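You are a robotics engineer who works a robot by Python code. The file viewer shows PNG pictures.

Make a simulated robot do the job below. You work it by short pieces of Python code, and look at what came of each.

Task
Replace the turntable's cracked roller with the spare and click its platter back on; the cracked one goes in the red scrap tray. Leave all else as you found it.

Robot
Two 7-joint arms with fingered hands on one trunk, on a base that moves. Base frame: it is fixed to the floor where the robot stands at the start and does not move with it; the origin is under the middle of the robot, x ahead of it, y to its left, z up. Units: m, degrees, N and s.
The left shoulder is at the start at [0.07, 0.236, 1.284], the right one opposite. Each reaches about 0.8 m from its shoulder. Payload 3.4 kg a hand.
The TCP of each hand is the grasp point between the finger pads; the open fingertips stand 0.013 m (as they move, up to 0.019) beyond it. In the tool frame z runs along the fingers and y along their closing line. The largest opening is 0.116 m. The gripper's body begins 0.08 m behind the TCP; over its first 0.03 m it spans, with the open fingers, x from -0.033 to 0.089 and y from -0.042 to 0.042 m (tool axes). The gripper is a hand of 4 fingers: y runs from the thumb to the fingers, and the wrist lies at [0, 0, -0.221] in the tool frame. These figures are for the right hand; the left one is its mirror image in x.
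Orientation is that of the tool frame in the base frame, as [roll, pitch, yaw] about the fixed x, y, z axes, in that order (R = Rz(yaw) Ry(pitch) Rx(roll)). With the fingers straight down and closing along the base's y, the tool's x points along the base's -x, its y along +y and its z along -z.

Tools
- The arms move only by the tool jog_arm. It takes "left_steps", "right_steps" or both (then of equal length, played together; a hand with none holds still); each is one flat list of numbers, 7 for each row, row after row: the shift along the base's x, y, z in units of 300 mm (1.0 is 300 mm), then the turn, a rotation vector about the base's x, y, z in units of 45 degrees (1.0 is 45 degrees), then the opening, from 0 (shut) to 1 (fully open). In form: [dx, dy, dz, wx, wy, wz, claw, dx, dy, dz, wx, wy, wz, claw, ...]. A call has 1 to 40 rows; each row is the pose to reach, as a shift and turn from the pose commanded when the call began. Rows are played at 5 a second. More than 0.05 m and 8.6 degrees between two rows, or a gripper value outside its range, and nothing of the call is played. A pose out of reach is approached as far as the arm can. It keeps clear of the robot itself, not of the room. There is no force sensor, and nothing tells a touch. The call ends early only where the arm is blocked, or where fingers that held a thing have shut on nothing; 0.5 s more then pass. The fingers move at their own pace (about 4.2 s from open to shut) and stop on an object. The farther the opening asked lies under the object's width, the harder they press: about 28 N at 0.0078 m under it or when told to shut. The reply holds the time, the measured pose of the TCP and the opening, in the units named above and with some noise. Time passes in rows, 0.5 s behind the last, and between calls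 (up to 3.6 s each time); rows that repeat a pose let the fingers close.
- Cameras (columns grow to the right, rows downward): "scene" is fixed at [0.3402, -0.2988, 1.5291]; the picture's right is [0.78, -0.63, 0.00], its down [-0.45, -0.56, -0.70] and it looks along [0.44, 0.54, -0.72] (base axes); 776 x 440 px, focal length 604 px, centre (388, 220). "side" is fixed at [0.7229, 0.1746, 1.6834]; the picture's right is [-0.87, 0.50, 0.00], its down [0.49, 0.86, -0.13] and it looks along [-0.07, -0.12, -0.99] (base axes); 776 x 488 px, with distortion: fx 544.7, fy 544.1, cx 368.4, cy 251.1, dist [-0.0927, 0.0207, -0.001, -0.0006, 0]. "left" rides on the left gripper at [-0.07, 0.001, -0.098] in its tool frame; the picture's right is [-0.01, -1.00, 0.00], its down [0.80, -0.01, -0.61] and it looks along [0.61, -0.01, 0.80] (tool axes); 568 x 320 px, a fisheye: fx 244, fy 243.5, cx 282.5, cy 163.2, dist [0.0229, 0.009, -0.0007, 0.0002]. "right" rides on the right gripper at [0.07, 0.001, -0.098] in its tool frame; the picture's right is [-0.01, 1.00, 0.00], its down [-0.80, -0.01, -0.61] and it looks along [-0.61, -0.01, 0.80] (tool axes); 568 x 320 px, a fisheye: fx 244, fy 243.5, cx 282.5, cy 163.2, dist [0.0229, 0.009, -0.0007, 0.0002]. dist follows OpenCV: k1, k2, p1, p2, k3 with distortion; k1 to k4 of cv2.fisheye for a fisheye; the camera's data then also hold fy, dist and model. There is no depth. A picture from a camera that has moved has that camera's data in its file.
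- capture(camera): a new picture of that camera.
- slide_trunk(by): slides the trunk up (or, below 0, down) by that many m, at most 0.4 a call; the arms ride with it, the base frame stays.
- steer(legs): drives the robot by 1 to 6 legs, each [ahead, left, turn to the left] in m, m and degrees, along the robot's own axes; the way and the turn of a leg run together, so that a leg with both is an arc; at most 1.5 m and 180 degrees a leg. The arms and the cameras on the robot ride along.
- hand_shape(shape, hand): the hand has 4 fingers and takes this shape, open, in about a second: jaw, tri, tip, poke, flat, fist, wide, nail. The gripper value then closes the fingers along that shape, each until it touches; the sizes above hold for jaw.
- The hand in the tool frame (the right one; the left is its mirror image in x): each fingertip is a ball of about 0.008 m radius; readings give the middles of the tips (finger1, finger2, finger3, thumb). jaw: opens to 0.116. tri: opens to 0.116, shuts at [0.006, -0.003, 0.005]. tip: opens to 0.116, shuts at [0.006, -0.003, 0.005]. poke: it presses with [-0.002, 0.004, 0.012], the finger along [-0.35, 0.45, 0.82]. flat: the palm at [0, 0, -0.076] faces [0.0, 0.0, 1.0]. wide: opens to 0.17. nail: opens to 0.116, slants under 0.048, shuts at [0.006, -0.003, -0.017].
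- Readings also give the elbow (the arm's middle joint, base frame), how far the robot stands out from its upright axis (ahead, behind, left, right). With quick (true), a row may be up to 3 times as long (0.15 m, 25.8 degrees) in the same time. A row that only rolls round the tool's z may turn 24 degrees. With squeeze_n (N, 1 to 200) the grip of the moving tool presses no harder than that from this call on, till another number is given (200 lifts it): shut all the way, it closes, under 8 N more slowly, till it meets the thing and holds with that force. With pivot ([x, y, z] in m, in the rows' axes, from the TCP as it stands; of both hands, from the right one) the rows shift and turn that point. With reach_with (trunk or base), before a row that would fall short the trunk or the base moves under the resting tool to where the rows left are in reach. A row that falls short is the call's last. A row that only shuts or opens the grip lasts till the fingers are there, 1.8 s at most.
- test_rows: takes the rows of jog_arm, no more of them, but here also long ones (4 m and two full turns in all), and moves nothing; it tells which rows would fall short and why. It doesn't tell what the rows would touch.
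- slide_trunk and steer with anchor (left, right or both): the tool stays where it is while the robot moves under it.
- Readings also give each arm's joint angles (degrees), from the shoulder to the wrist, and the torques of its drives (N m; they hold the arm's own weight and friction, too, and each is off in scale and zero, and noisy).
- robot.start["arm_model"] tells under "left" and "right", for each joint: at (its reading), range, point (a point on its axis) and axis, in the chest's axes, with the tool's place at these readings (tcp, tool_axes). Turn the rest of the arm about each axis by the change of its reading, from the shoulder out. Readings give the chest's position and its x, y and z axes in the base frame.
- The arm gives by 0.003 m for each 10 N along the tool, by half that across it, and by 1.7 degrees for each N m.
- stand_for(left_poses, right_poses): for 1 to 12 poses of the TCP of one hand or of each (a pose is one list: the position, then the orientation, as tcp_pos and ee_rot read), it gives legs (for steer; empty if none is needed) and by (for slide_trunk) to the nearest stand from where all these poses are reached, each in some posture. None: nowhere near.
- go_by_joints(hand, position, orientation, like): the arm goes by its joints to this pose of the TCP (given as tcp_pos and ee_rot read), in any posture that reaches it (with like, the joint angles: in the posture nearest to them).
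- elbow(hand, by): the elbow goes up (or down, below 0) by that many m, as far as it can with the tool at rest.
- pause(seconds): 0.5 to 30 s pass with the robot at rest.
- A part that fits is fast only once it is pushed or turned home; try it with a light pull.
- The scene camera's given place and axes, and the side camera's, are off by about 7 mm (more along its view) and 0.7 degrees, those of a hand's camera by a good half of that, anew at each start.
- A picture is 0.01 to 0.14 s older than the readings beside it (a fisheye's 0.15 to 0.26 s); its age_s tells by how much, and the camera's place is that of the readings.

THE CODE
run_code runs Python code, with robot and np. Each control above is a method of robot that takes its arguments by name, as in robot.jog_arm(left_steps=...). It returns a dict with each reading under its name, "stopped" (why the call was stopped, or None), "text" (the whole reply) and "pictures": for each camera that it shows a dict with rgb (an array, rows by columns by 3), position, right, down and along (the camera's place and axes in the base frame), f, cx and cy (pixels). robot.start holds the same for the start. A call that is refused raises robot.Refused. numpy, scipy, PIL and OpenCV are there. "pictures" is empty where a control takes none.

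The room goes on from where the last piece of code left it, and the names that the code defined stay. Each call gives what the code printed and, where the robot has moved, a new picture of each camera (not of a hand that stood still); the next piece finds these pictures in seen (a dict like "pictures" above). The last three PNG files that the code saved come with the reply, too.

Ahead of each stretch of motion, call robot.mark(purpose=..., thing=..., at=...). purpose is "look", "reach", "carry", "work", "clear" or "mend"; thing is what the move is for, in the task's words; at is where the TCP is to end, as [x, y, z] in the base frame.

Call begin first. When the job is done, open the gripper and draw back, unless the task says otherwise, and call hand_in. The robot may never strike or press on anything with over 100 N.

Request:
begin()

```text
The code runs in /workdir/runs/start0.
time: 0.0
left_tcp_pos: [0.3619, 0.272, 0.9012]
left_ee_rot: [179.9, -0.1, -180.0]
left_grip_width: 0.1159
left_shape: jaw
left_fingertips: [[-0.0193, 0.0654, 0.0055], [0.0196, 0.0658, 0.0051], [0.0192, -0.0663, 0.0054], [-0.0188, -0.0664, 0.0051]]
left_joint angles: [-5.0, 16.8, -1.0, 121.3, 18.4, -114.5, 100.5]
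left_joint torques: [4.97, 2.27, 1.41, 4.51, -0.07, 0.0, 0.04]
left_elbow: [0.0736, 0.3148, 1.0201]
right_tcp_pos: [0.4004, -0.0883, 0.9053]
right_ee_rot: [-180.0, 0.0, -180.0]
right_grip_width: 0.1158
right_shape: jaw
right_fingertips: [[0.0187, 0.0655, 0.0053], [-0.0185, 0.0666, 0.0054], [-0.0184, -0.0657, 0.0044], [0.0191, -0.0662, 0.0048]]
right_joint angles: [39.9, 29.3, -62.4, 106.1, 48.6, -98.7, -27.4]
right_joint torques: [8.59, 0.83, 3.74, 3.07, 0.17, -0.25, -0.24]
right_elbow: [0.2418, -0.3484, 1.1009]
trunk travel left (down, up): [-0.791, 0.149]
robot x, y, heading: [0.0037, -0.0019, 0.0]
stands out: [0.457, 0.263, 0.375, 0.417]
chest position: [0.0031, 0.0008, 1.2838]
chest axes: [[1.0, 0.0, -0.002], [0.0, 1.0, -0.0003], [0.002, 0.0003, 1.0]]
at 0 s; pictures: scene, right, left, side
```

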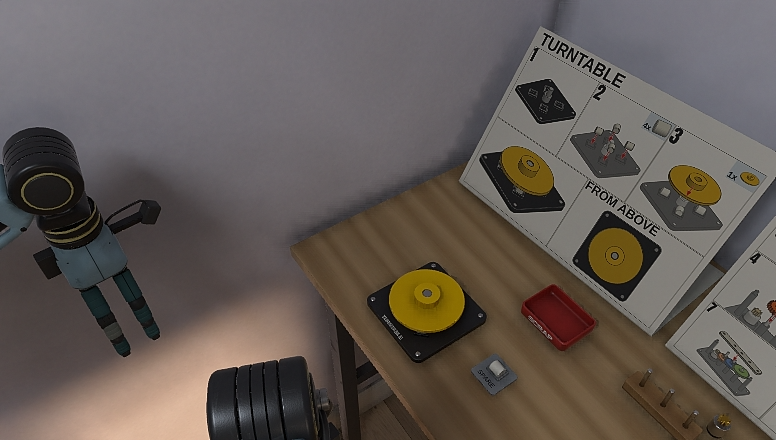

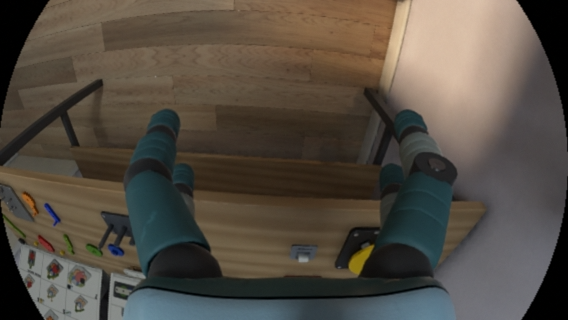

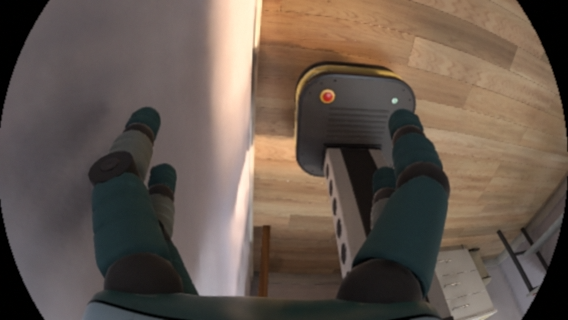

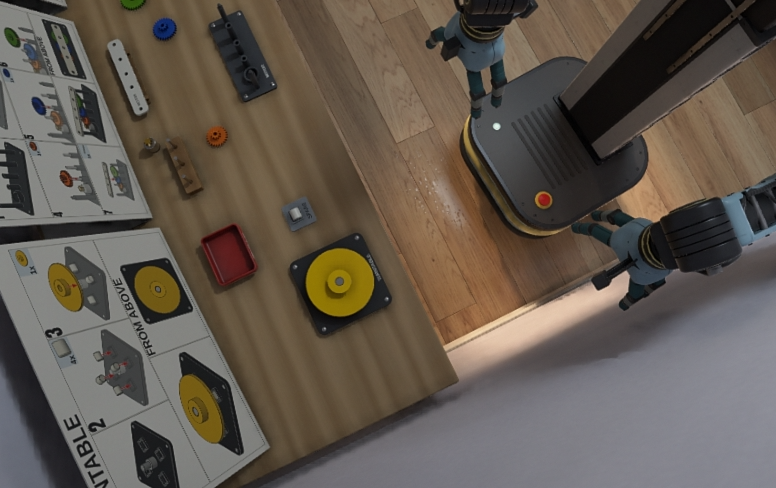

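```python
from PIL import Image
import cv2
S=robot.start
print(S.keys())
for k,p in S['pictures'].items():
    print(k,{a:(b if a!='rgb' else b.shape) for a,b in p.items()})
print(S['arm_model'])
def crop(p,box,s,name):
    rgb=p['rgb'] if isinstance(p,dict) else p
    im=Image.fromarray(rgb).crop(box); im=im.resize((int(im.width*s),int(im.height*s)),Image.BICUBIC); im.save(name)
P=S['pictures']
crop(P['scene'],(450,20,776,340),3.5,'a.png')
crop(P['scene'],(350,240,620,410),4.5,'b.png')
crop(P['side'],(180,170,420,350),5,'c.png')
```

```text
dict_keys(['stopped', 'text', 'time', 'left_tcp_pos', 'left_ee_rot', 'left_grip_width', 'left_shape', 'left_fingertips', 'left_joint angles', 'left_joint torques', 'left_elbow', 'right_tcp_pos', 'right_ee_rot', 'right_grip_width', 'right_shape', 'right_fingertips', 'right_joint angles', 'right_joint torques', 'right_elbow', 'trunk travel left (down, up)', 'robot x, y, heading', 'stands out', 'chest position', 'chest axes', 'pictures', 'arm_model'])
scene {'position': array([ 0.3402, -0.2988,  1.5291]), 'right': array([ 0.7784, -0.6277,  0.    ]), 'down': array([-0.4505, -0.5586, -0.6964]), 'along': array([ 0.4372,  0.5421, -0.7176]), 'f': 604.4, 'cx': 388.0, 'cy': 220.0, 'age_s': 0.093, 'rgb': (440, 776, 3)}
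right {'position': array([ 0.3318, -0.0873,  1.0022]), 'right': array([ 0.0086,  1.    , -0.0019]), 'down': array([ 0.7954, -0.0057,  0.6061]), 'along': array([ 0.6061, -0.0066, -0.7954]), 'f': 244.0, 'cx': 282.5, 'cy': 163.2, 'fy': 243.5, 'dist': array([ 0.0229,  0.009 , -0.0007,  0.0002]), 'model': 'fisheye', 'age_s': 0.211, 'rgb': (320, 568, 3)}
left {'position': array([0.433 , 0.2734, 0.9981]), 'right': array([ 9.1e-03, -1.0e+00, -2.0e-04]), 'down': array([-0.7943, -0.0073,  0.6075]), 'along': array([-0.6074, -0.0054, -0.7944]), 'f': 244.0, 'cx': 282.5, 'cy': 163.2, 'fy': 243.5, 'dist': array([ 0.0229,  0.009 , -0.0007,  0.0002]), 'model': 'fisheye', 'age_s': 0.189, 'rgb': (320, 568, 3)}
side {'position': array([0.7229, 0.1746, 1.6834]), 'right': array([-0.8686,  0.4955,  0.    ]), 'down': array([ 0.4911,  0.8608, -0.1336]), 'along': array([-0.0662, -0.1161, -0.991 ]), 'f': 544.7, 'cx': 368.4, 'cy': 251.1, 'fy': 544.1, 'dist': array([-0.0927,  0.0207, -0.001 , -0.0006,  0.    ]), 'model': 'radial', 'age_s': 0.11, 'rgb': (488, 776, 3)}
{'left': {'at': [-5.02, 16.84, -1.05, 121.29, 18.38, -114.52, 100.47], 'range': [[-66.0, 170.0], [-23.0, 147.0], [-147.0, 147.0], [2.0, 144.0], [-164.0, 164.0], [-115.0, 115.0], [-172.0, 172.0]], 'point': [[0.0675, 0.1688, 0.0003], [0.0675, 0.2357, 0.0003], [0.0607, 0.2595, -0.0779], [0.0736, 0.3145, -0.2631], [0.1732, 0.3053, -0.2473], [0.3576, 0.2711, -0.1611], [0.3577, 0.2711, -0.2161]], 'axis': [[0.0, -1.0, -0.0003], [0.9963, 0.0, -0.0856], [0.0819, -0.2899, 0.9535], [-0.043, -0.9569, -0.2873], [-0.8935, 0.1655, -0.4176], [-0.1818, -0.9833, -0.0008], [-0.003, -0.0003, 1.0]], 'slides': [False, False, False, False, False, False, False], 'tcp': [0.3582, 0.2712, -0.3825], 'tool_axes': [[-1.0, 0.0001, -0.003], [0.0001, 1.0, 0.0003], [0.003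, 0.0003, -1.0]]}, 'right': {'at': [39.92, 29.26, -62.43, 106.05, 48.6, -98.67, -27.36], 'range': [[-66.0, 170.0], [-23.0, 147.0], [-147.0, 147.0], [2.0, 144.0], [-164.0, 164.0], [-115.0, 115.0], [-172.0, 172.0]], 'point': [[0.0675, -0.1696, 0.0002], [0.0675, -0.2365, 0.0002], [0.1135, -0.2766, -0.0547], [0.2391, -0.3479, -0.1835], [0.3036, -0.27, -0.1874], [0.3971, -0.0887, -0.156], [0.3973, -0.0887, -0.211]], 'axis': [[0.0, -1.0, -0.0003], [-0.7656, 0.0002, -0.6433], [0.5612, -0.4886, -0.6681], [0.5332, -0.4039, 0.7433], [0.4532, 0.8783, 0.1523], [0.8885, -0.4589, 0.003], [0.0034, 0.0, -1.0]], 'slides': [False, False, False, False, False, False, False], 'tcp': [0.3979, -0.0887, -0.3774], 'tool_axes': [[-1.0, -0.0007, -0.0034], [-0.0007, 1.0, 0.0], [0.0034, 0.0, -1.0]]}}
at 0 s; pictures: a.png, b.png, c.png
```

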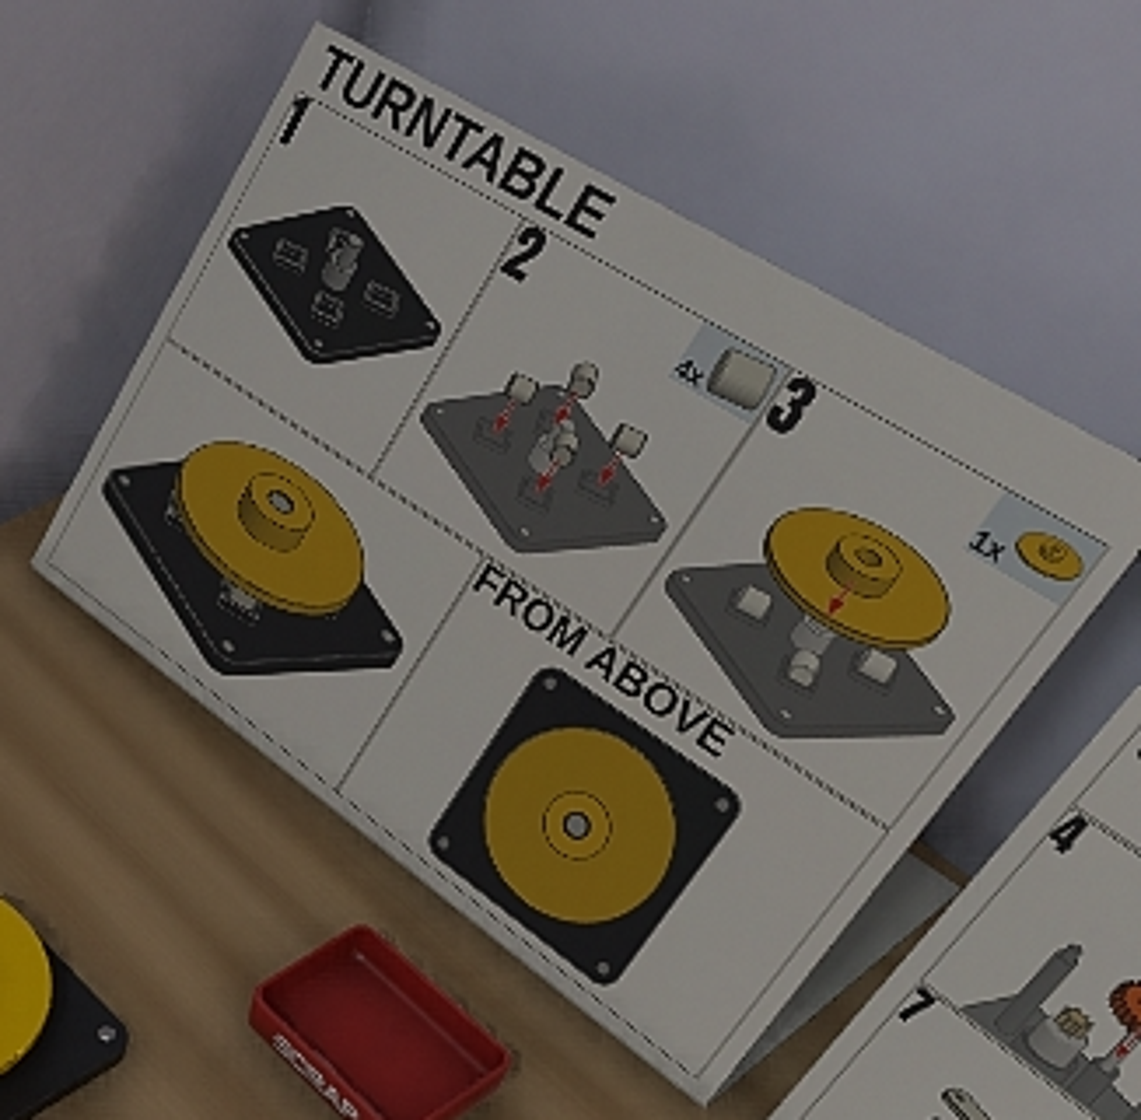

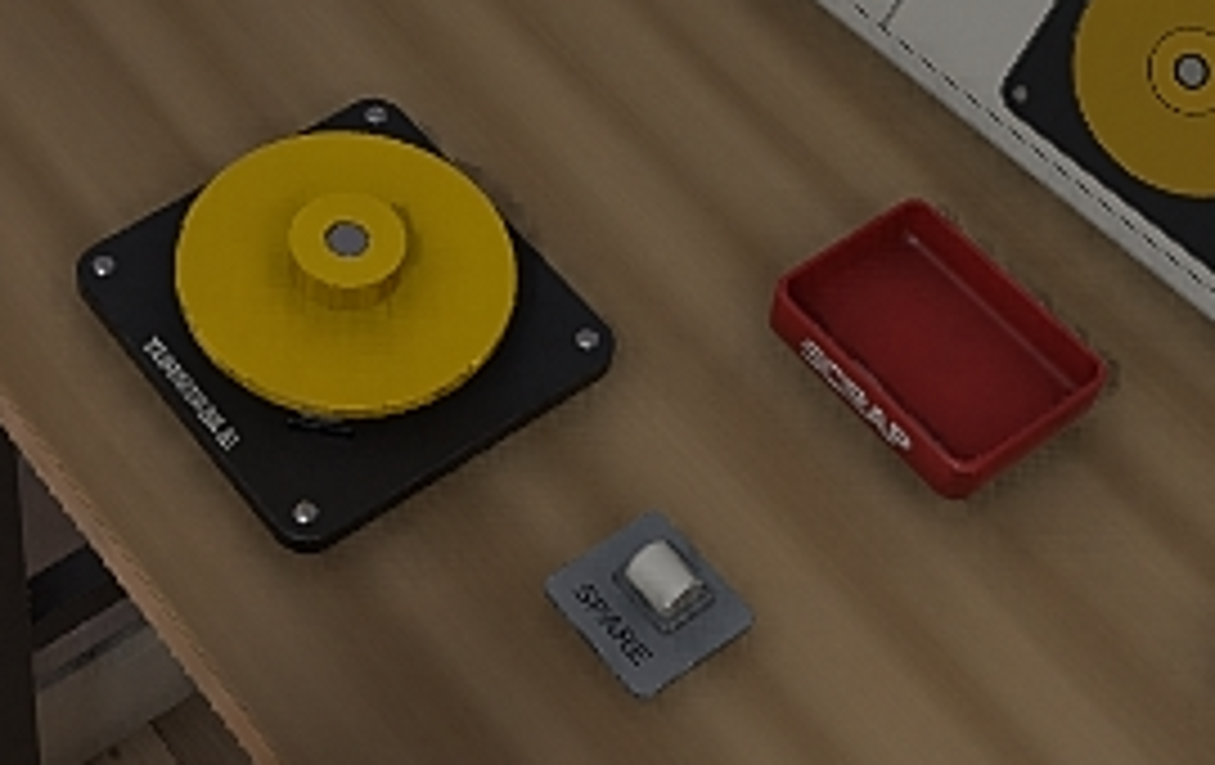

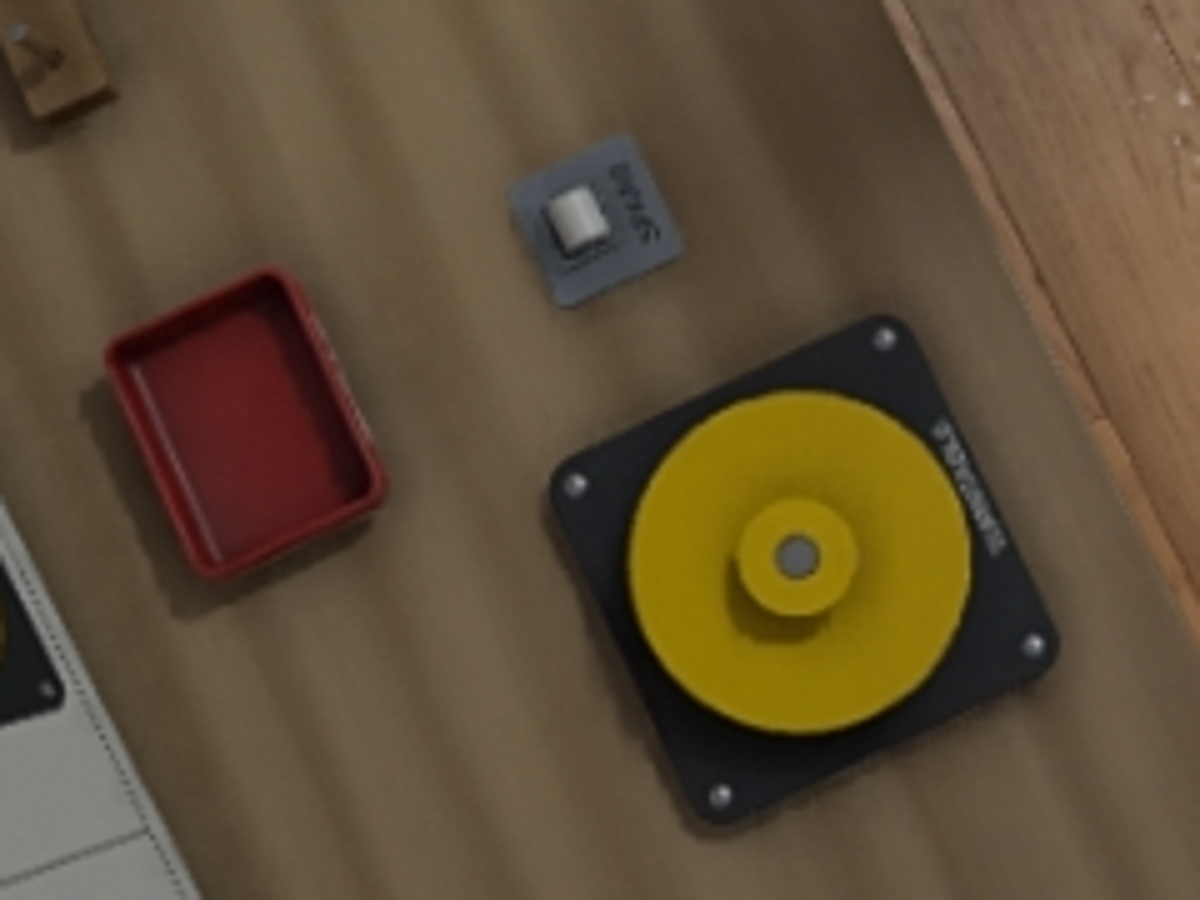

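```python
from scipy.spatial.transform import Rotation as Rot
from scipy.optimize import least_squares
np.set_printoptions(precision=4,suppress=True,linewidth=160)
def Kof(p): return np.array([[p['f'],0,p['cx']],[0,p.get('fy',p['f']),p['cy']],[0,0,1.]])
def Rof(p):
    R=np.array([p['right'],p['down'],p['along']],float).T
    u,s,v=np.linalg.svd(R); return u@v
def ray(p,uv):
    uv=np.array(uv,float).reshape(-1,1,2); K=Kof(p)
    m=p.get('model')
    if m=='fisheye': n=cv2.fisheye.undistortPoints(uv,K,np.array(p['dist'],float))
    elif m=='radial': n=cv2.undistortPointsIter(uv,K,np.array(p['dist'],float),None,None,(cv2.TERM_CRITERIA_COUNT|cv2.TERM_CRITERIA_EPS,50,1e-9)) if hasattr(cv2,'undistortPointsIter') else cv2.undistortPoints(uv,K,np.array(p['dist'],float))
    else: n=cv2.undistortPoints(uv,K,None)
    n=n.reshape(-1,2); d=np.c_[n,np.ones(len(n))]@Rof(p).T
    d/=np.linalg.norm(d,axis=1)[:,None]
    return d if len(d)>1 else d[0]
def proj(p,X):
    X=np.array(X,float); one=X.ndim==1
    Xc=(X.reshape(-1,3)-p['position'])@Rof(p); K=Kof(p); m=p.get('model')
    if m=='fisheye':
        r=np.hypot(Xc[:,0],Xc[:,1]); th=np.arctan2(r,Xc[:,2]); k=p['dist']
        td=th*(1+k[0]*th**2+k[1]*th**4+k[2]*th**6+k[3]*th**8)
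        uv=np.c_[K[0,0]*td*Xc[:,0]/np.maximum(r,1e-12)+K[0,2],K[1,1]*td*Xc[:,1]/np.maximum(r,1e-12)+K[1,2]]
    else:
        uv=cv2.projectPoints(Xc.reshape(-1,1,3),np.zeros(3),np.zeros(3),K,np.array(p['dist'],float) if m=='radial' else None)[0].reshape(-1,2)
    return uv[0] if one else uv
def onz(p,uv,z):
    d=ray(p,uv); o=np.array(p['position'])
    if d.ndim==1: return o+d*(z-o[2])/d[2]
    return o+d*((z-o[2])/d[:,2])[:,None]
def tri(*obs):
    A=np.zeros((3,3));b=np.zeros(3);L=[]
    for p,uv in obs:
        d=ray(p,uv);M=np.eye(3)-np.outer(d,d);A+=M;b+=M@p['position'];L.append((M,p['position']))
    X=np.linalg.solve(A,b); return X,[round(float(np.linalg.norm(M@(X-o))),4) for M,o in L]
sc,sd=P['scene'],P['side']
f1=lambda x,y:(350+x/4.5-0.5,240+y/4.5-0.5)
f2=lambda x,y:(180+x/5-0.5,170+y/5-0.5)
pts={'post':((347,239),(797,556)),'s_nl':((103,265),(1034,645)),'s_nr':((305,513),(885,339)),'s_fr':((587,339),(575,485)),'s_fl':((376,116),(721,797)),
'spare':((664,575),(578,219)),'trayNL':((775,283),(390,498)),'trayNR':((957,473),(283,264)),'trayFR':((1109,372),(103,355)),'trayFL':((915,197),(208,583)),
'spNL':((543,583),(688,256)),'spNR':((643,702),(628,130)),'spFR':((758,619),(505,190)),'spFL':((654,507),(562,311))}
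for k,(a,b) in pts.items(): print(k,*tri((sc,f1(*a)),(sd,f2(*b))))
print('corner',tri((sc,(290,247)),(sd,(458,381))))
r=robot.capture(camera='scene'); print(r.keys(), r['text'])
```

```text
post [0.729  0.091  0.8102] [0.0007, 0.0007]
s_nl [0.675  0.153  0.7767] [0.0011, 0.0011]
s_nr [0.6671 0.038  0.772 ] [0.001, 0.001]
s_fr [0.7831 0.0292 0.7737] [0.0001, 0.0001]
s_fl [0.791  0.1445 0.7768] [0.0002, 0.0002]
spare [ 0.7382 -0.05    0.7745] [0.0002, 0.0002]
trayNL [0.8401 0.0024 0.7846] [0.0026, 0.0026]
trayNR [ 0.8331 -0.085   0.7818] [0.0006, 0.0006]
trayFR [ 0.9026 -0.0897  0.7795] [0.0021, 0.0021]
trayFL [ 0.9066 -0.0027  0.7831] [0.0022, 0.0022]
spNL [ 0.7123 -0.0233  0.762 ] [0.0005, 0.0005]
spNR [ 0.7083 -0.0723  0.7614] [0.0002, 0.0002]
spFR [ 0.7559 -0.075   0.7622] [0.0003, 0.0003]
spFL [ 0.7588 -0.0272  0.7645] [0.0001, 0.0001]
corner (array([0.6386, 0.3316, 0.7647]), [0.002, 0.002])
dict_keys(['stopped', 'text', 'taken', 'pictures']) taken
at 0 s; pictures: none, as the robot has not moved
```

```python
def cap(c,n=1):
    L=[robot.capture(camera=c)['pictures'][c] for i in range(n)]
    p=dict(L[-1]); p['rgb']=np.clip(np.mean([l['rgb'].astype(float) for l in L],0)+.5,0,255).astype(np.uint8)
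    for k in ['position','right','down','along']: p[k]=np.mean([l[k] for l in L],0)
    return p
sc=cap('scene',8); sd=cap('side',8); sc0,sd0=sc,sd
print(np.abs(sc['rgb'].astype(float)-P['scene']['rgb']).mean())
def gam(rgb,g=0.6,k=1.): return (255*np.clip(k*rgb/255.,0,1)**g).astype(np.uint8)
src=np.float32([[540.5,26],[800,162],[651.5,335.5],[458.5,181]])
W,H=1500,1100
M=cv2.getPerspectiveTransform(src,np.float32([[0,0],[W,0],[W,H],[0,H]]))
Image.fromarray(gam(cv2.warpPerspective(sc['rgb'],M,(W,H),flags=cv2.INTER_CUBIC),0.7,1.6)).save('a.png')
im=Image.fromarray(gam(sd['rgb'],0.7,1.4)).crop((0,220,280,488)); im.resize((im.width*5,im.height*5),Image.BICUBIC).rotate(-115,resample=Image.BICUBIC).save('b.png')
crop(gam(cap('right',6)['rgb']),(270,210,400,290),9,'c.png')
```

```text
0.6061631130896595
at 0 s; pictures: a.png, b.png, c.png
```

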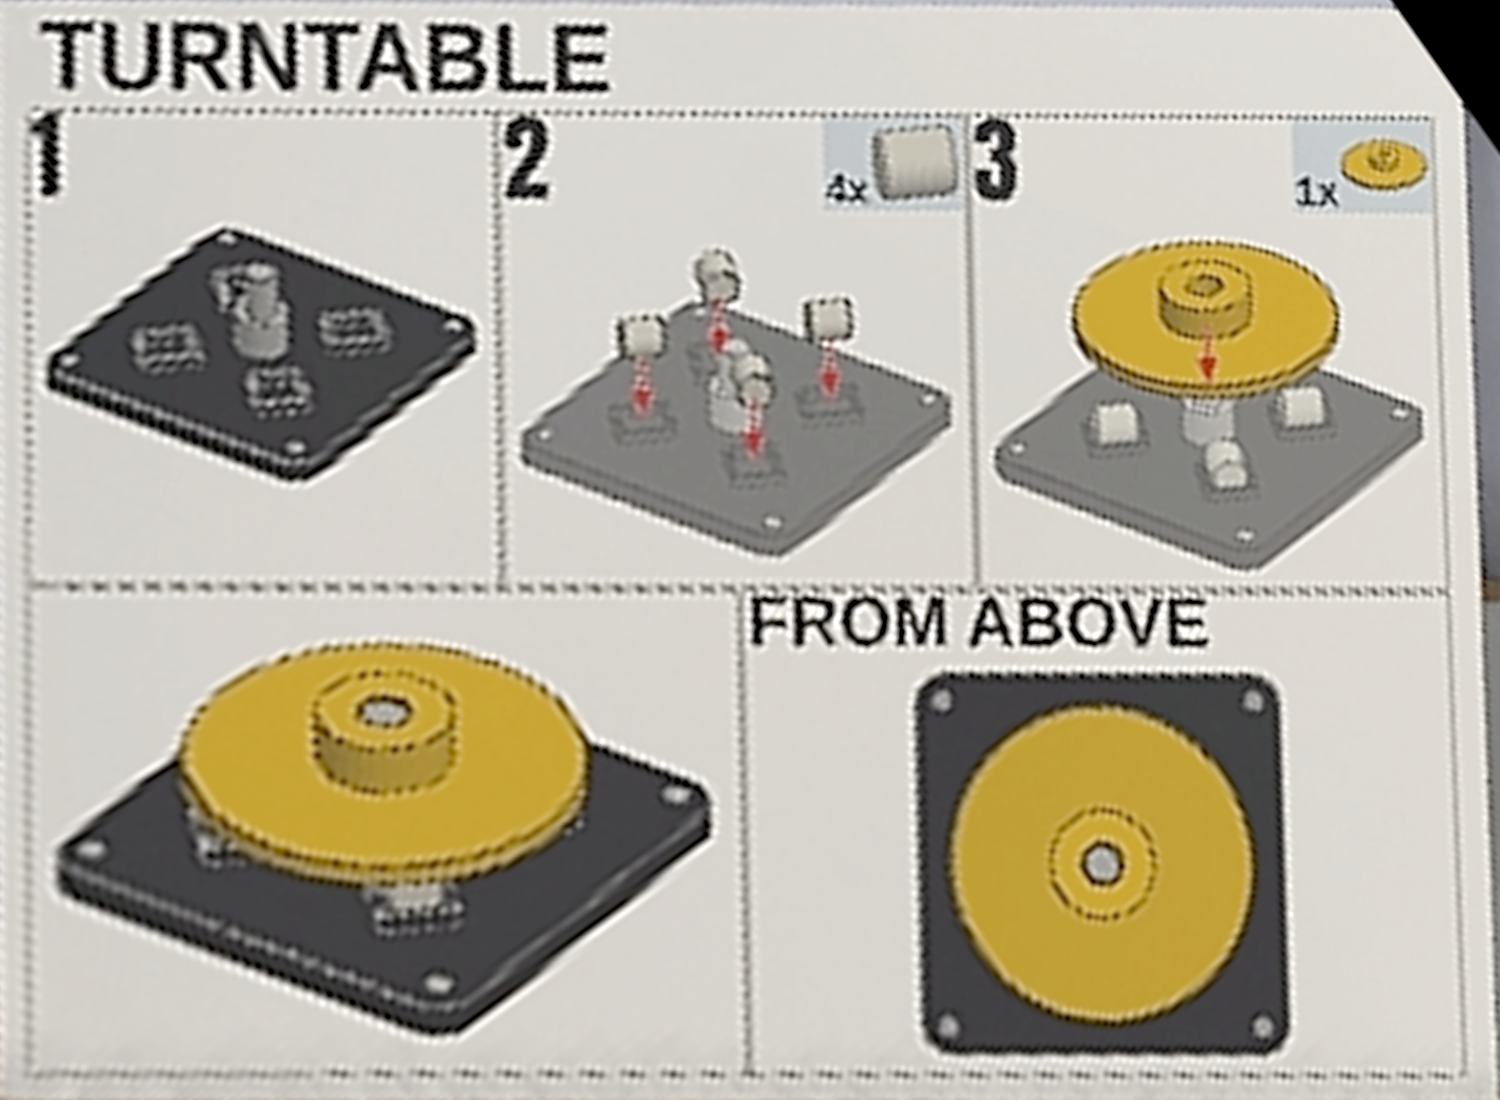

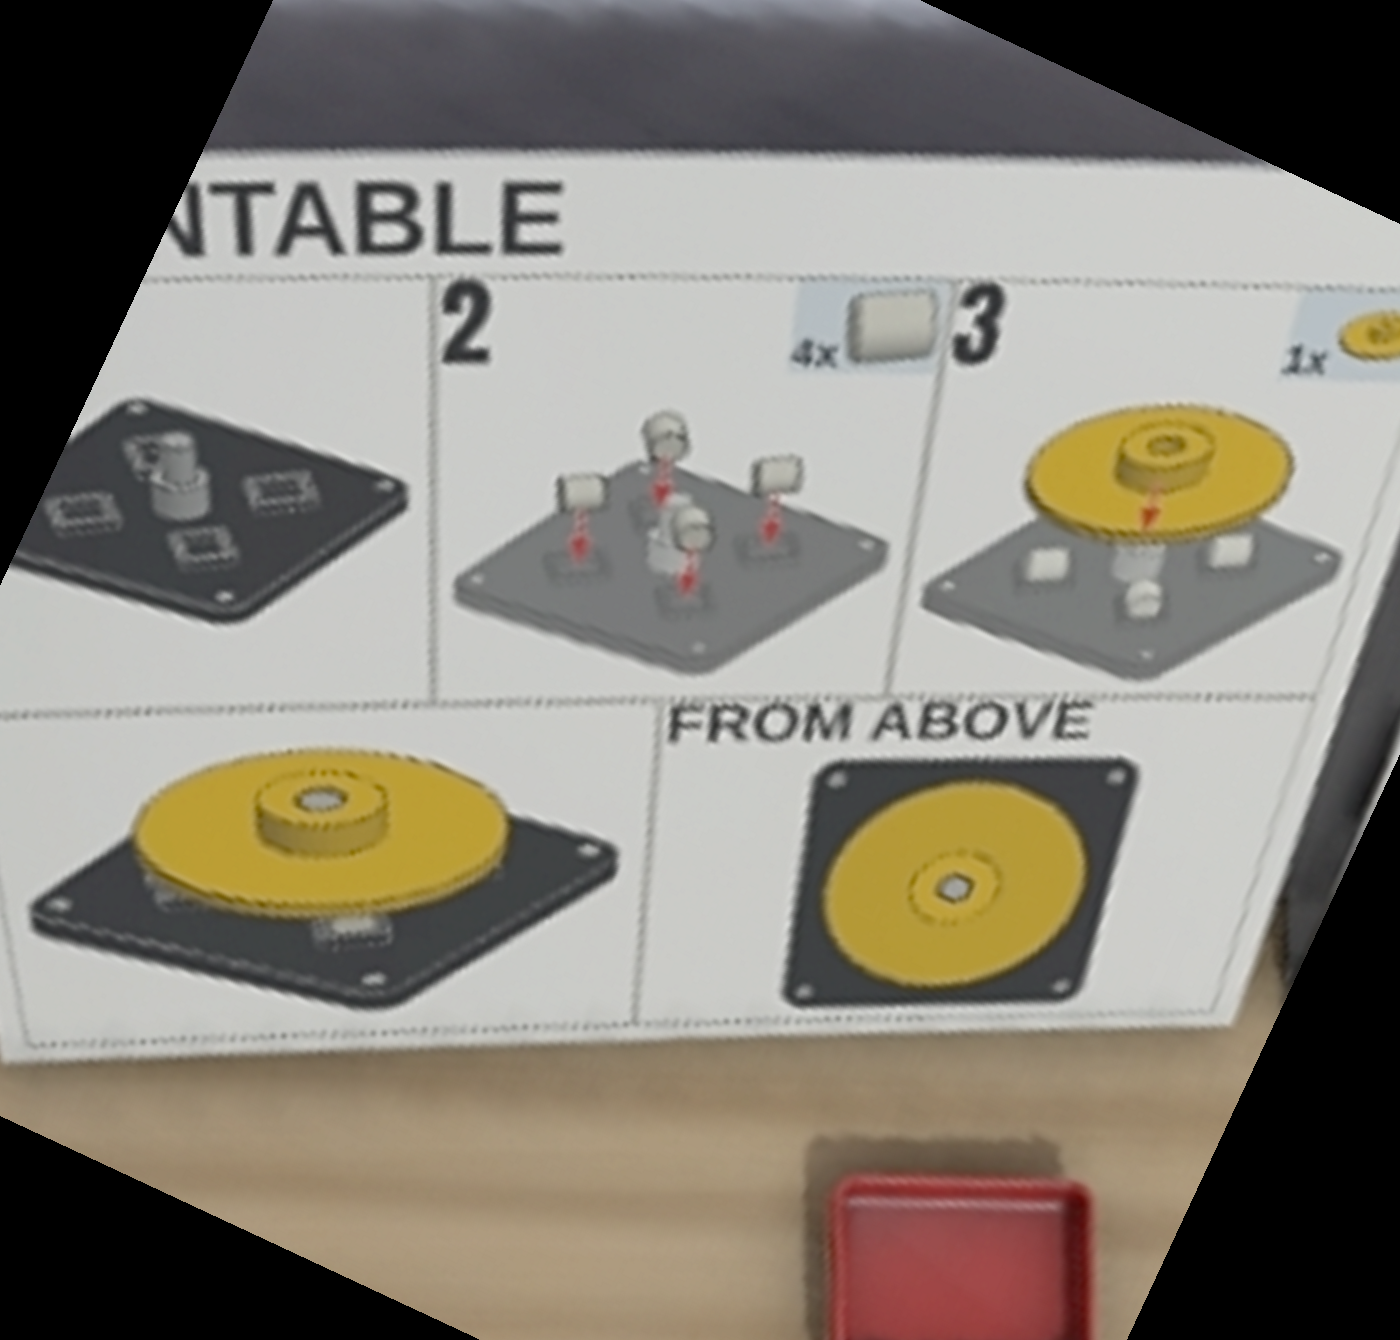

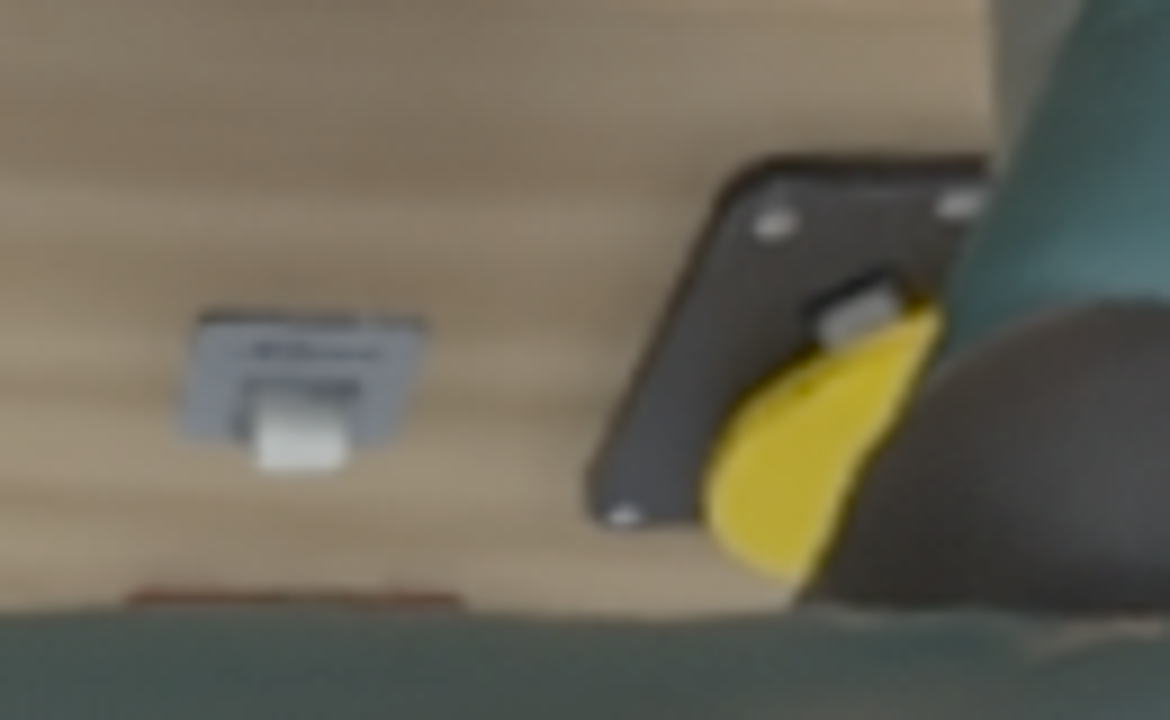

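```python
print('wall floor',onz(sd,[(445,347),(590,283)],0.0))
rp=P['right']; lp=P['left']
print('wall from right',onz(rp,[(397,0),(380,88)],0.0))
print('wall from left',onz(lp,[(262,10),(256,100),(254,200)],0.0))
print('table edge',onz(sd,[(458,381),(400,255),(350,155),(277,0)],0.76))
print('legs',onz(rp,[(367,90),(100,82)],0.0))
print('sheet', tri((sc,(458.5,181)),(sd,(270,448))), tri((sc,(651.5,335.5)),(sd,(160,228))))
print('sheet TOP', tri((sc,(622,84)),(sd,(70,421))))
print('robot base',onz(sd,[(470,115),(470,165),(510,225),(545,232)],0.2))
D=[180,0,180]
for yawL,yawR in [(180,180),(135,225),(90,-90),(180,135)]:
    r=robot.stand_for(left_poses=[[0.729,0.091,0.80,180,0,yawL],[0.729,0.091,0.88,180,0,yawL],[0.70,0.26,0.88,180,0,yawL]],right_poses=[[0.76,0.12,0.78,180,0,yawR],[0.70,0.06,0.78,180,0,yawR],[0.87,-0.045,0.79,180,0,yawR],[0.738,-0.05,0.77,180,0,yawR],[0.738,-0.05,0.87,180,0,yawR]])
    print(yawL,yawR,r['text'])
```

```text
wall floor [[0.5537 0.3514 0.    ]
 [0.0554 0.4111 0.    ]]
wall from right [[0.2827 0.3658 0.    ]
 [0.6756 0.3432 0.    ]]
wall from left [[ 0.4035  0.3512 -0.    ]
 [ 0.0184  0.3861  0.    ]
 [-0.6056  0.4322 -0.    ]]
table edge [[ 0.6398  0.3312  0.76  ]
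 [ 0.6176  0.0991  0.76  ]
 [ 0.6048 -0.0977  0.76  ]
 [ 0.5748 -0.4287  0.76  ]]
legs [[ 0.6891  0.2826  0.    ]
 [ 0.5816 -0.9965  0.    ]]
sheet (array([0.9638, 0.2692, 0.774 ]), [0.002, 0.002]) (array([ 0.9588, -0.1509,  0.7625]), [0.0038, 0.0038])
sheet TOP (array([1.1077, 0.0942, 1.0123]), [0.0051, 0.0051])
robot base [[ 0.1751 -0.1972  0.2   ]
 [ 0.2529 -0.0702  0.2   ]
 [ 0.2449  0.1326  0.2   ]
 [ 0.1693  0.1984  0.2   ]]
180 180 legs: [[0.375, 0.075, 0.0]]
by: -0.1
135 225 legs: [[0.375, 0.075, 0.0]]
by: -0.3
90 -90 legs: [[0.375, 0.075, 0.0]]
by: -0.1
180 135 legs: [[0.375, 0.075, 0.0]]
by: -0.1
at 0 s; pictures: scene, side
```

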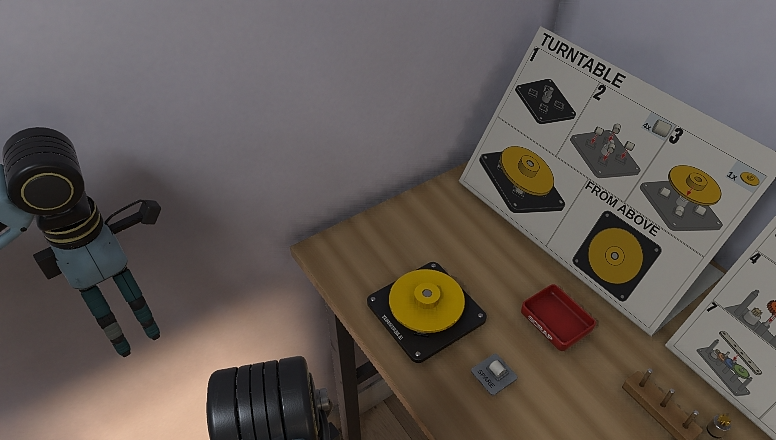

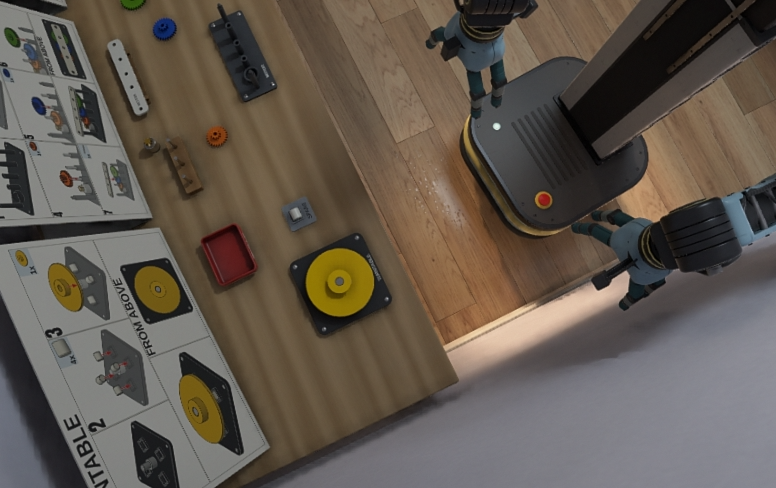

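```python
AM=S['arm_model']
def fk(h,q):
    m=AM[h]; R=np.eye(3); t=np.zeros(3); pts=[]
    for i in range(7):
        p=np.array(m['point'][i]); a=np.array(m['axis'][i]); a=a/np.linalg.norm(a)
        pts.append(R@p+t)
        Ri=cv2.Rodrigues(a*np.radians(q[i]-m['at'][i]))[0]
        t=t+R@(p-Ri@p); R=R@Ri
    return R@np.array(m['tcp'])+t, R@np.array(m['tool_axes']).T, np.array(pts)
def E(r): return Rot.from_euler('xyz',r,degrees=True).as_matrix()
def Rz(a): return E([0,0,a])
def ik(h,pos,R,q0,st,wm=0.0):
    B=Rz(st[2]); o=np.array([st[0],st[1],1.284+st[3]])
    pl=B.T@(np.array(pos)-o); Rl=B.T@R
    rg=np.array(AM[h]['range']); q0=np.clip(q0,rg[:,0]+.6,rg[:,1]-.6)
    def f(q):
        p,Rr,_=fk(h,q)
        return np.r_[(p-pl)*1000,cv2.Rodrigues(Rr@Rl.T)[0].ravel()*300,(q-q0)*0.01]
    s=least_squares(f,q0,bounds=(rg[:,0]+.5,rg[:,1]-.5),max_nfev=60)
    p,Rr,pts=fk(h,s.x)
    return s.x,np.linalg.norm(s.fun[:6]),(B@pts.T).T+o
for h in ['left','right']:
    q=np.array(AM[h]['at']); 
    for e in [2,10,20,30,40,50,60,90,120]:
        q[3]=e; p,R,pts=fk(h,q); print(e,round(np.linalg.norm(pts[5]-pts[1]),3),end='; ')
    print()
wall=lambda x:0.40-0.085*x
for st in [(0.36,-0.06,0,-0.1),(0.38,-0.08,8,-0.08),(0.36,-0.07,15,-0.08),(0.36,-0.09,25,-0.08),(0.38,-0.13,30,-0.06)]:
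    print(st)
    for pos,yaw in [([0.729,0.091,0.81],180),([0.729,0.091,0.87],180),([0.62,0.23,0.87],180)]:
        q,e,pts=ik('left',pos,E([180,0,yaw+st[2]]),np.array(AM['left']['at']),st); print(' L',q.round(),round(e,1),'elbow',pts[3],'clear',round(wall(pts[3][0])-pts[3][1]-0.06,3))
    for pos,yaw in [([0.76,0.12,0.785],221),([0.757,0.06,0.785],131),([0.738,-0.05,0.775],266),([0.87,-0.045,0.785],200)]:
        q,e,pts=ik('right',pos,E([180,0,yaw]),np.array(AM['right']['at']),st); print(' R',q.round(),round(e,1),'elbow',pts[3])
crop(gam(rp['rgb']),(0,60,568,280),2.5,'a.png')
print(robot.test_rows(left_steps=[0.06/.3,-0.14/.3,0,0,0,0,1])['text'])
```

```text
2 0.578; 10 0.58; 20 0.578; 30 0.572; 40 0.562; 50 0.547; 60 0.529; 90 0.449; 120 0.339; 
2 0.578; 10 0.58; 20 0.578; 30 0.572; 40 0.562; 50 0.547; 60 0.529; 90 0.449; 120 0.339; 
(0.36, -0.06, 0, -0.1)
 L [   9.   20.  -28.  118.   24. -114.  127.] 0.0 elbow [0.4934 0.2553 0.9294] clear 0.043
 L [  27.   34.  -40.  123.   48. -114.  146.] 0.0 elbow [0.5529 0.3149 0.983 ] clear -0.022
 L [ -22.   41.    9.  143.   47. -114.  120.] 13.5 elbow [0.3758 0.3571 0.9842] clear -0.049
 R [ 62. -22. -90.  47.  63. -80. -59.] 8.9 elbow [ 0.6403 -0.1653  1.0698]
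 R [ 52. -10. -78.  65.  49. -90.  31.] 0.0 elbow [ 0.6406 -0.2209  1.0277]
 R [ 64.  15. -96.  93.  64. -80. -94.] 0.0 elbow [ 0.6705 -0.3397  1.0631]
 R [ 58.  -1. -72.  55.  54. -85. -58.] 0.0 elbow [ 0.6646 -0.2663  1.0483]
(0.38, -0.08, 8, -0.08)
 L [   5.    8.  -27.  113.   11. -114.  120.] 0.0 elbow [0.4596 0.1961 0.9352] clear 0.105
 L [  25.   28.  -43.  119.   41. -114.  146.] 0.0 elbow [0.5227 0.2887 0.9853] clear 0.007
 L [ -19.   36.    2.  142.   38. -114.  119.] 0.0 elbow [0.3473 0.3162 0.986 ] clear -0.006
 R [ 50. -19. -76.  51.  44. -86. -57.] 0.0 elbow [ 0.6595 -0.1644  1.0506]
 R [ 43.  -5. -71.  73.  39. -93.  34.] 0.0 elbow [ 0.6626 -0.2297  1.013 ]
 R [ 48.  21. -83.  99.  50. -87. -92.] 0.0 elbow [ 0.6871 -0.3488  1.029 ]
 R [ 50.  10. -67.  69.  48. -88. -51.] 0.0 elbow [ 0.6979 -0.2947  1.0371]
(0.36, -0.07, 15, -0.08)
 L [  19.    8.  -40.  101.   20. -110.  134.] 0.0 elbow [0.4664 0.2249 0.9539] clear 0.075
 L [  32.   16.  -48.  107.   37. -114.  147.] 0.0 elbow [0.5041 0.2678 0.9864] clear 0.029
 L [   2.   38.  -19.  133.   41. -114.  132.] 0.0 elbow [0.3568 0.3412 0.9852] clear -0.031
 R [ 52.  -6. -75.  62.  48. -87. -52.] 0.0 elbow [ 0.681  -0.1721  1.0433]
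 R [  32.   -0.  -53.   80.   25. -100.   27.] 0.0 elbow [ 0.6333 -0.2174  0.9806]
 R [ 46.  32. -80. 104.  51. -86. -90.] 0.0 elbow [ 0.694  -0.3489  1.0372]
 R [ 51.  22. -68.  75.  54. -85. -47.] 0.0 elbow [ 0.7111 -0.302   1.0472]
(0.36, -0.09, 25, -0.08)
 L [  30.    6.  -51.   91.   27. -105.  143.] 0.0 elbow [0.4589 0.221  0.9762] clear 0.08
 L [  34.    5.  -49.   97.   31. -114.  146.] 0.0 elbow [0.4752 0.2244 0.988 ] clear 0.075
 L [  17.   33.  -31.  123.   41. -114.  136.] 0.0 elbow [0.3477 0.3162 0.9852] clear -0.006
 R [ 51.   5. -73.  71.  50. -88. -45.] 0.0 elbow [ 0.7181 -0.1803  1.0378]
 R [ 33.  11. -55.  88.  34. -98.  38.] 0.0 elbow [ 0.6825 -0.2348  0.9854]
 R [ 44.  41. -78. 111.  51. -84. -83.] 0.0 elbow [ 0.7326 -0.3508  1.0453]
 R [ 39.  31. -54.  86.  48. -90. -44.] 0.0 elbow [ 0.7262 -0.3131  1.0249]
(0.38, -0.13, 30, -0.06)
 L [  16.   -7.  -33.   89.    3. -107.  124.] 0.0 elbow [0.4308 0.1127 0.9724] clear 0.191
 L [  32.    6.  -49.   96.   30. -112.  144.] 0.0 elbow [0.4572 0.1964 1.0026] clear 0.105
 L [  13.   27.  -25.  117.   33. -114.  127.] 0.0 elbow [0.334  0.2469 0.9874] clear 0.065
 R [ 52.   3. -77.  66.  51. -83. -40.] 0.0 elbow [ 0.7412 -0.1794  1.0606]
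 R [ 33.  10. -57.  84.  33. -95.  43.] 0.0 elbow [ 0.7091 -0.241   1.0034]
 R [ 43.  38. -81. 109.  49. -82. -76.] 0.0 elbow [ 0.7699 -0.3471  1.0568]
 R [ 35.  30. -52.  87.  45. -89. -39.] 0.0 elbow [ 0.7511 -0.3246  1.0312]
every row is in reach
left fingertips at the last pose, as now bent (base frame): [[0.44, 0.197, 0.895], [0.402, 0.197, 0.895], [0.402, 0.065, 0.895], [0.44, 0.065, 0.895]]
at 0 s; pictures: scene, side, a.png
```

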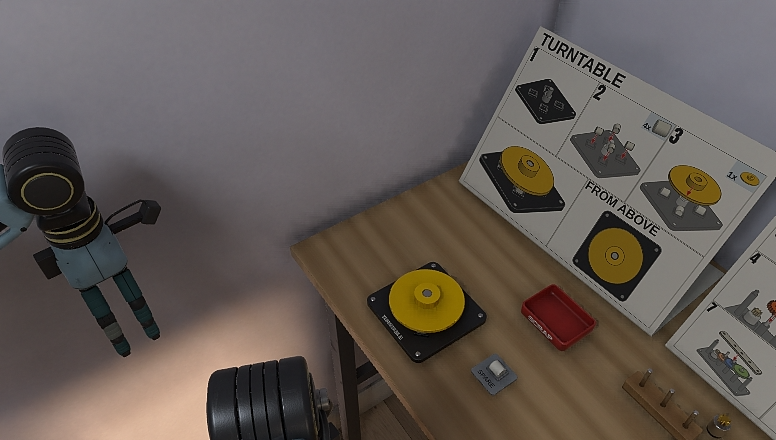

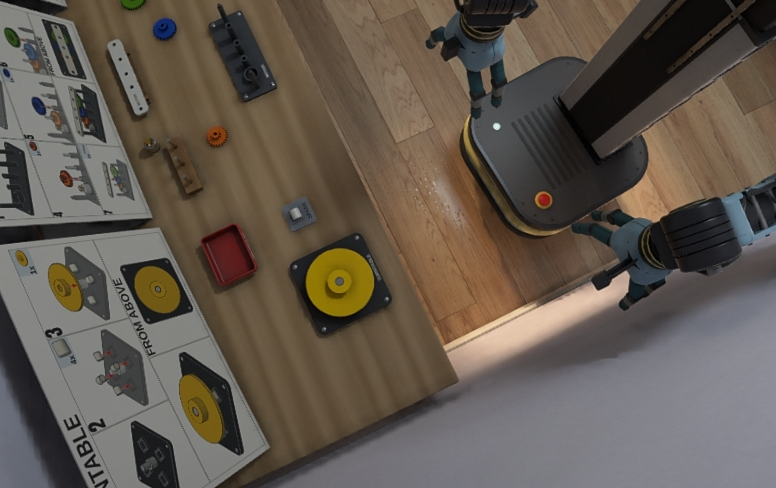

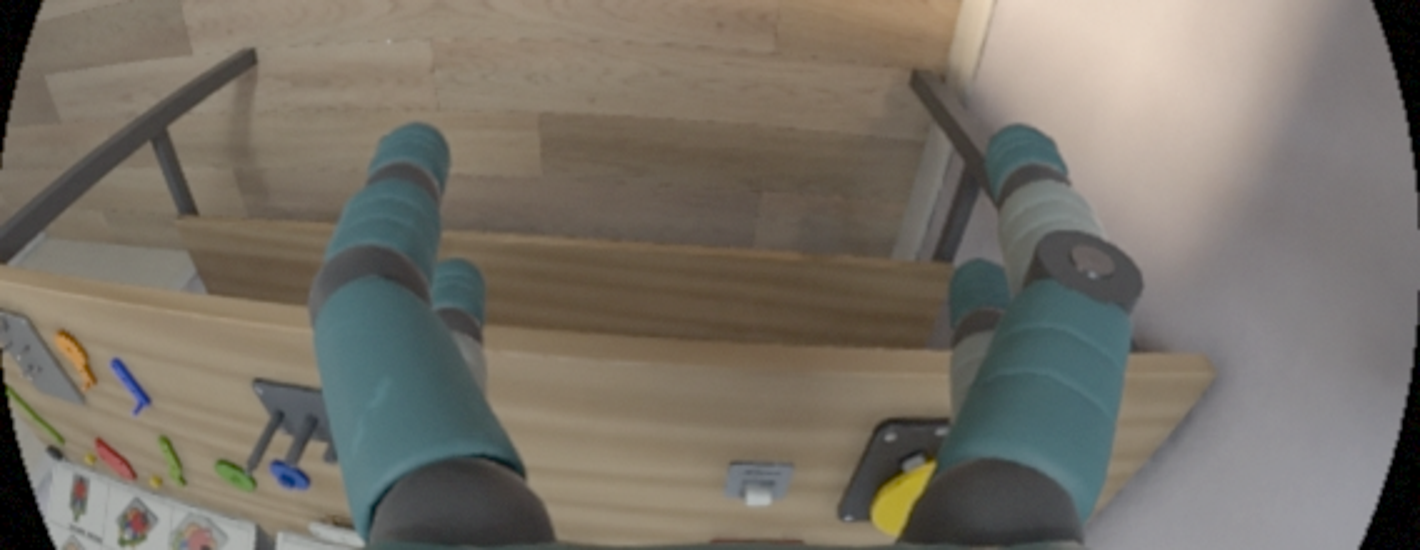

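```python
from PIL import ImageDraw
def over(p,box,s,name,curves=(),points=(),g=0.7,k=1.0):
    im=Image.fromarray(gam(p['rgb'],g,k)).crop(box); im=im.resize((int(im.width*s),int(im.height*s)),Image.BICUBIC); d=ImageDraw.Draw(im)
    T=lambda uv:(np.array(uv).reshape(-1,2)+0.5-np.array(box[:2]))*s
    for c in curves:
        d.line([tuple(x) for x in T(proj(p,c))],fill=(255,0,0),width=1)
    for X in points:
        x,y=T(proj(p,X))[0]; d.line([x-5,y,x+5,y],fill=(0,255,0)); d.line([x,y-5,x,y+5],fill=(0,255,0))
    if name: im.save(name)
    return im
def circ(c,r,n=(0,0,1),N=60):
    n=np.array(n,float);n/=np.linalg.norm(n); a=np.cross(n,[0.3,1,0.01]);a/=np.linalg.norm(a);b=np.cross(n,a);t=np.linspace(0,2*np.pi,N+1)
    return np.array(c)+r*(np.outer(np.cos(t),a)+np.outer(np.sin(t),b))
def tipsw(r,h): return np.array(r[h+'_tcp_pos'])+np.array(r[h+'_fingertips'])@E(r[h+'_ee_rot']).T
def balls(p,r,h): return [circ(t,0.008,t-p['position']) for t in tipsw(r,h)]
L0=cap('left',8); R0=cap('right',8)
print([robot.capture(camera='left')['pictures']['left']['position'] for i in range(4)])
over(L0,(60,80,500,320),3,'a.png',balls(L0,S,'left'))
over(R0,(60,80,500,320),3,'b.png',balls(R0,S,'right'))
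for h,p in [('left',L0),('right',R0)]:
    Rt=E(S[h+'_ee_rot']); print(Rt.T@(p['position']-S[h+'_tcp_pos']), Rt.T@Rof(p))
q0=np.array(AM['left']['at'])
q,e,pts=ik('left',[0.40,0.13,0.885],E([180,0,165]),q0+[0,-8,0,0,0,0,0],(0.003,0,0,0)); print(q,e,pts[3]); qL1=q
for t in np.linspace(0,1,6):
    p,R,pts=fk('left',q0+(q-q0)*t); print(p,pts[3])
st=(0.39,-0.12,28,0)
for pos,yaw in [([0.729,0.091,0.81],180),([0.729,0.091,0.87],180),([0.56,0.20,0.85],215)]:
    q,e,pts=ik('left',pos,E([180,0,yaw]),qL1,st); print(' L',q.round(),round(e,1),'elbow',pts[3],'clear',round(wall(pts[3][0])-pts[3][1]-0.06,3))
for pos,yaw in [([0.76,0.12,0.785],221),([0.70,0.123,0.785],311),([0.757,0.06,0.785],311),([0.738,-0.05,0.775],266),([0.738,-0.05,0.85],266),([0.87,-0.045,0.785],266)]:
    q,e,pts=ik('right',pos,E([180,0,yaw]),np.array(AM['right']['at'])+[0,0,0,0,0,0,-50],st); print(' R',q.round(),round(e,1),'elbow',pts[3])
```

```text
[array([0.433 , 0.2734, 0.9981]), array([0.433 , 0.2734, 0.9981]), array([0.433 , 0.2734, 0.9981]), array([0.433 , 0.2734, 0.9981])]
[-0.0709  0.0016 -0.097 ] [[-0.0091  0.7954  0.606 ]
 [-1.     -0.0063 -0.0068]
 [-0.0016 -0.6061  0.7954]]
[ 0.0686  0.001  -0.0969] [[-0.0086 -0.7954 -0.6061]
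 [ 1.     -0.0057 -0.0067]
 [ 0.0018 -0.6061  0.7954]]
[   7.7783    5.1872  -22.5386  107.2447    8.4324 -112.3754  100.0458] 0.0003099582431347262 [0.1342 0.2495 1.0171]
[ 0.3582  0.2712 -0.3825] [ 0.0736  0.3145 -0.2631]
[ 0.3671  0.2439 -0.3899] [ 0.0851  0.3017 -0.2661]
[ 0.3756  0.2158 -0.3952] [ 0.0967  0.2888 -0.2679]
[ 0.3834  0.1872 -0.3984] [ 0.1083  0.2757 -0.2687]
[ 0.3906  0.1585 -0.3996] [ 0.1199  0.2626 -0.2683]
[ 0.397  0.13  -0.399] [ 0.1312  0.2495 -0.2669]
 L [ 16.   1. -40.  85.  11. -96. 102.] 0.0 elbow [0.4302 0.1512 1.0268] clear 0.152
 L [  18.    1.  -40.   94.   13. -107.  105.] 0.0 elbow [0.4382 0.1596 1.031 ] clear 0.143
 L [ -18.   12.  -12.  125.    8. -105.  114.] 0.0 elbow [0.2655 0.1404 1.0201] clear 0.177
 R [ 35.  -7. -56.  55.  25. -82. -54.] 0.0 elbow [ 0.6808 -0.1665  1.0743]
 R [  43.   -3.  -82.   63.   44.  -78. -126.] 0.0 elbow [ 0.7083 -0.17    1.0902]
 R [  44.   12.  -80.   75.   47.  -78. -129.] 0.0 elbow [ 0.7451 -0.2327  1.0908]
 R [ 25.  31. -68.  99.  35. -82. -87.] 0.0 elbow [ 0.7182 -0.3465  1.0643]
 R [ 31.  35. -68. 112.  42. -91. -82.] 0.0 elbow [ 0.742  -0.3545  1.0857]
 R [  38.   28.  -64.   77.   47.  -77. -105.] 0.0 elbow [ 0.7565 -0.3147  1.092 ]
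at 0 s; pictures: a.png, b.png
```

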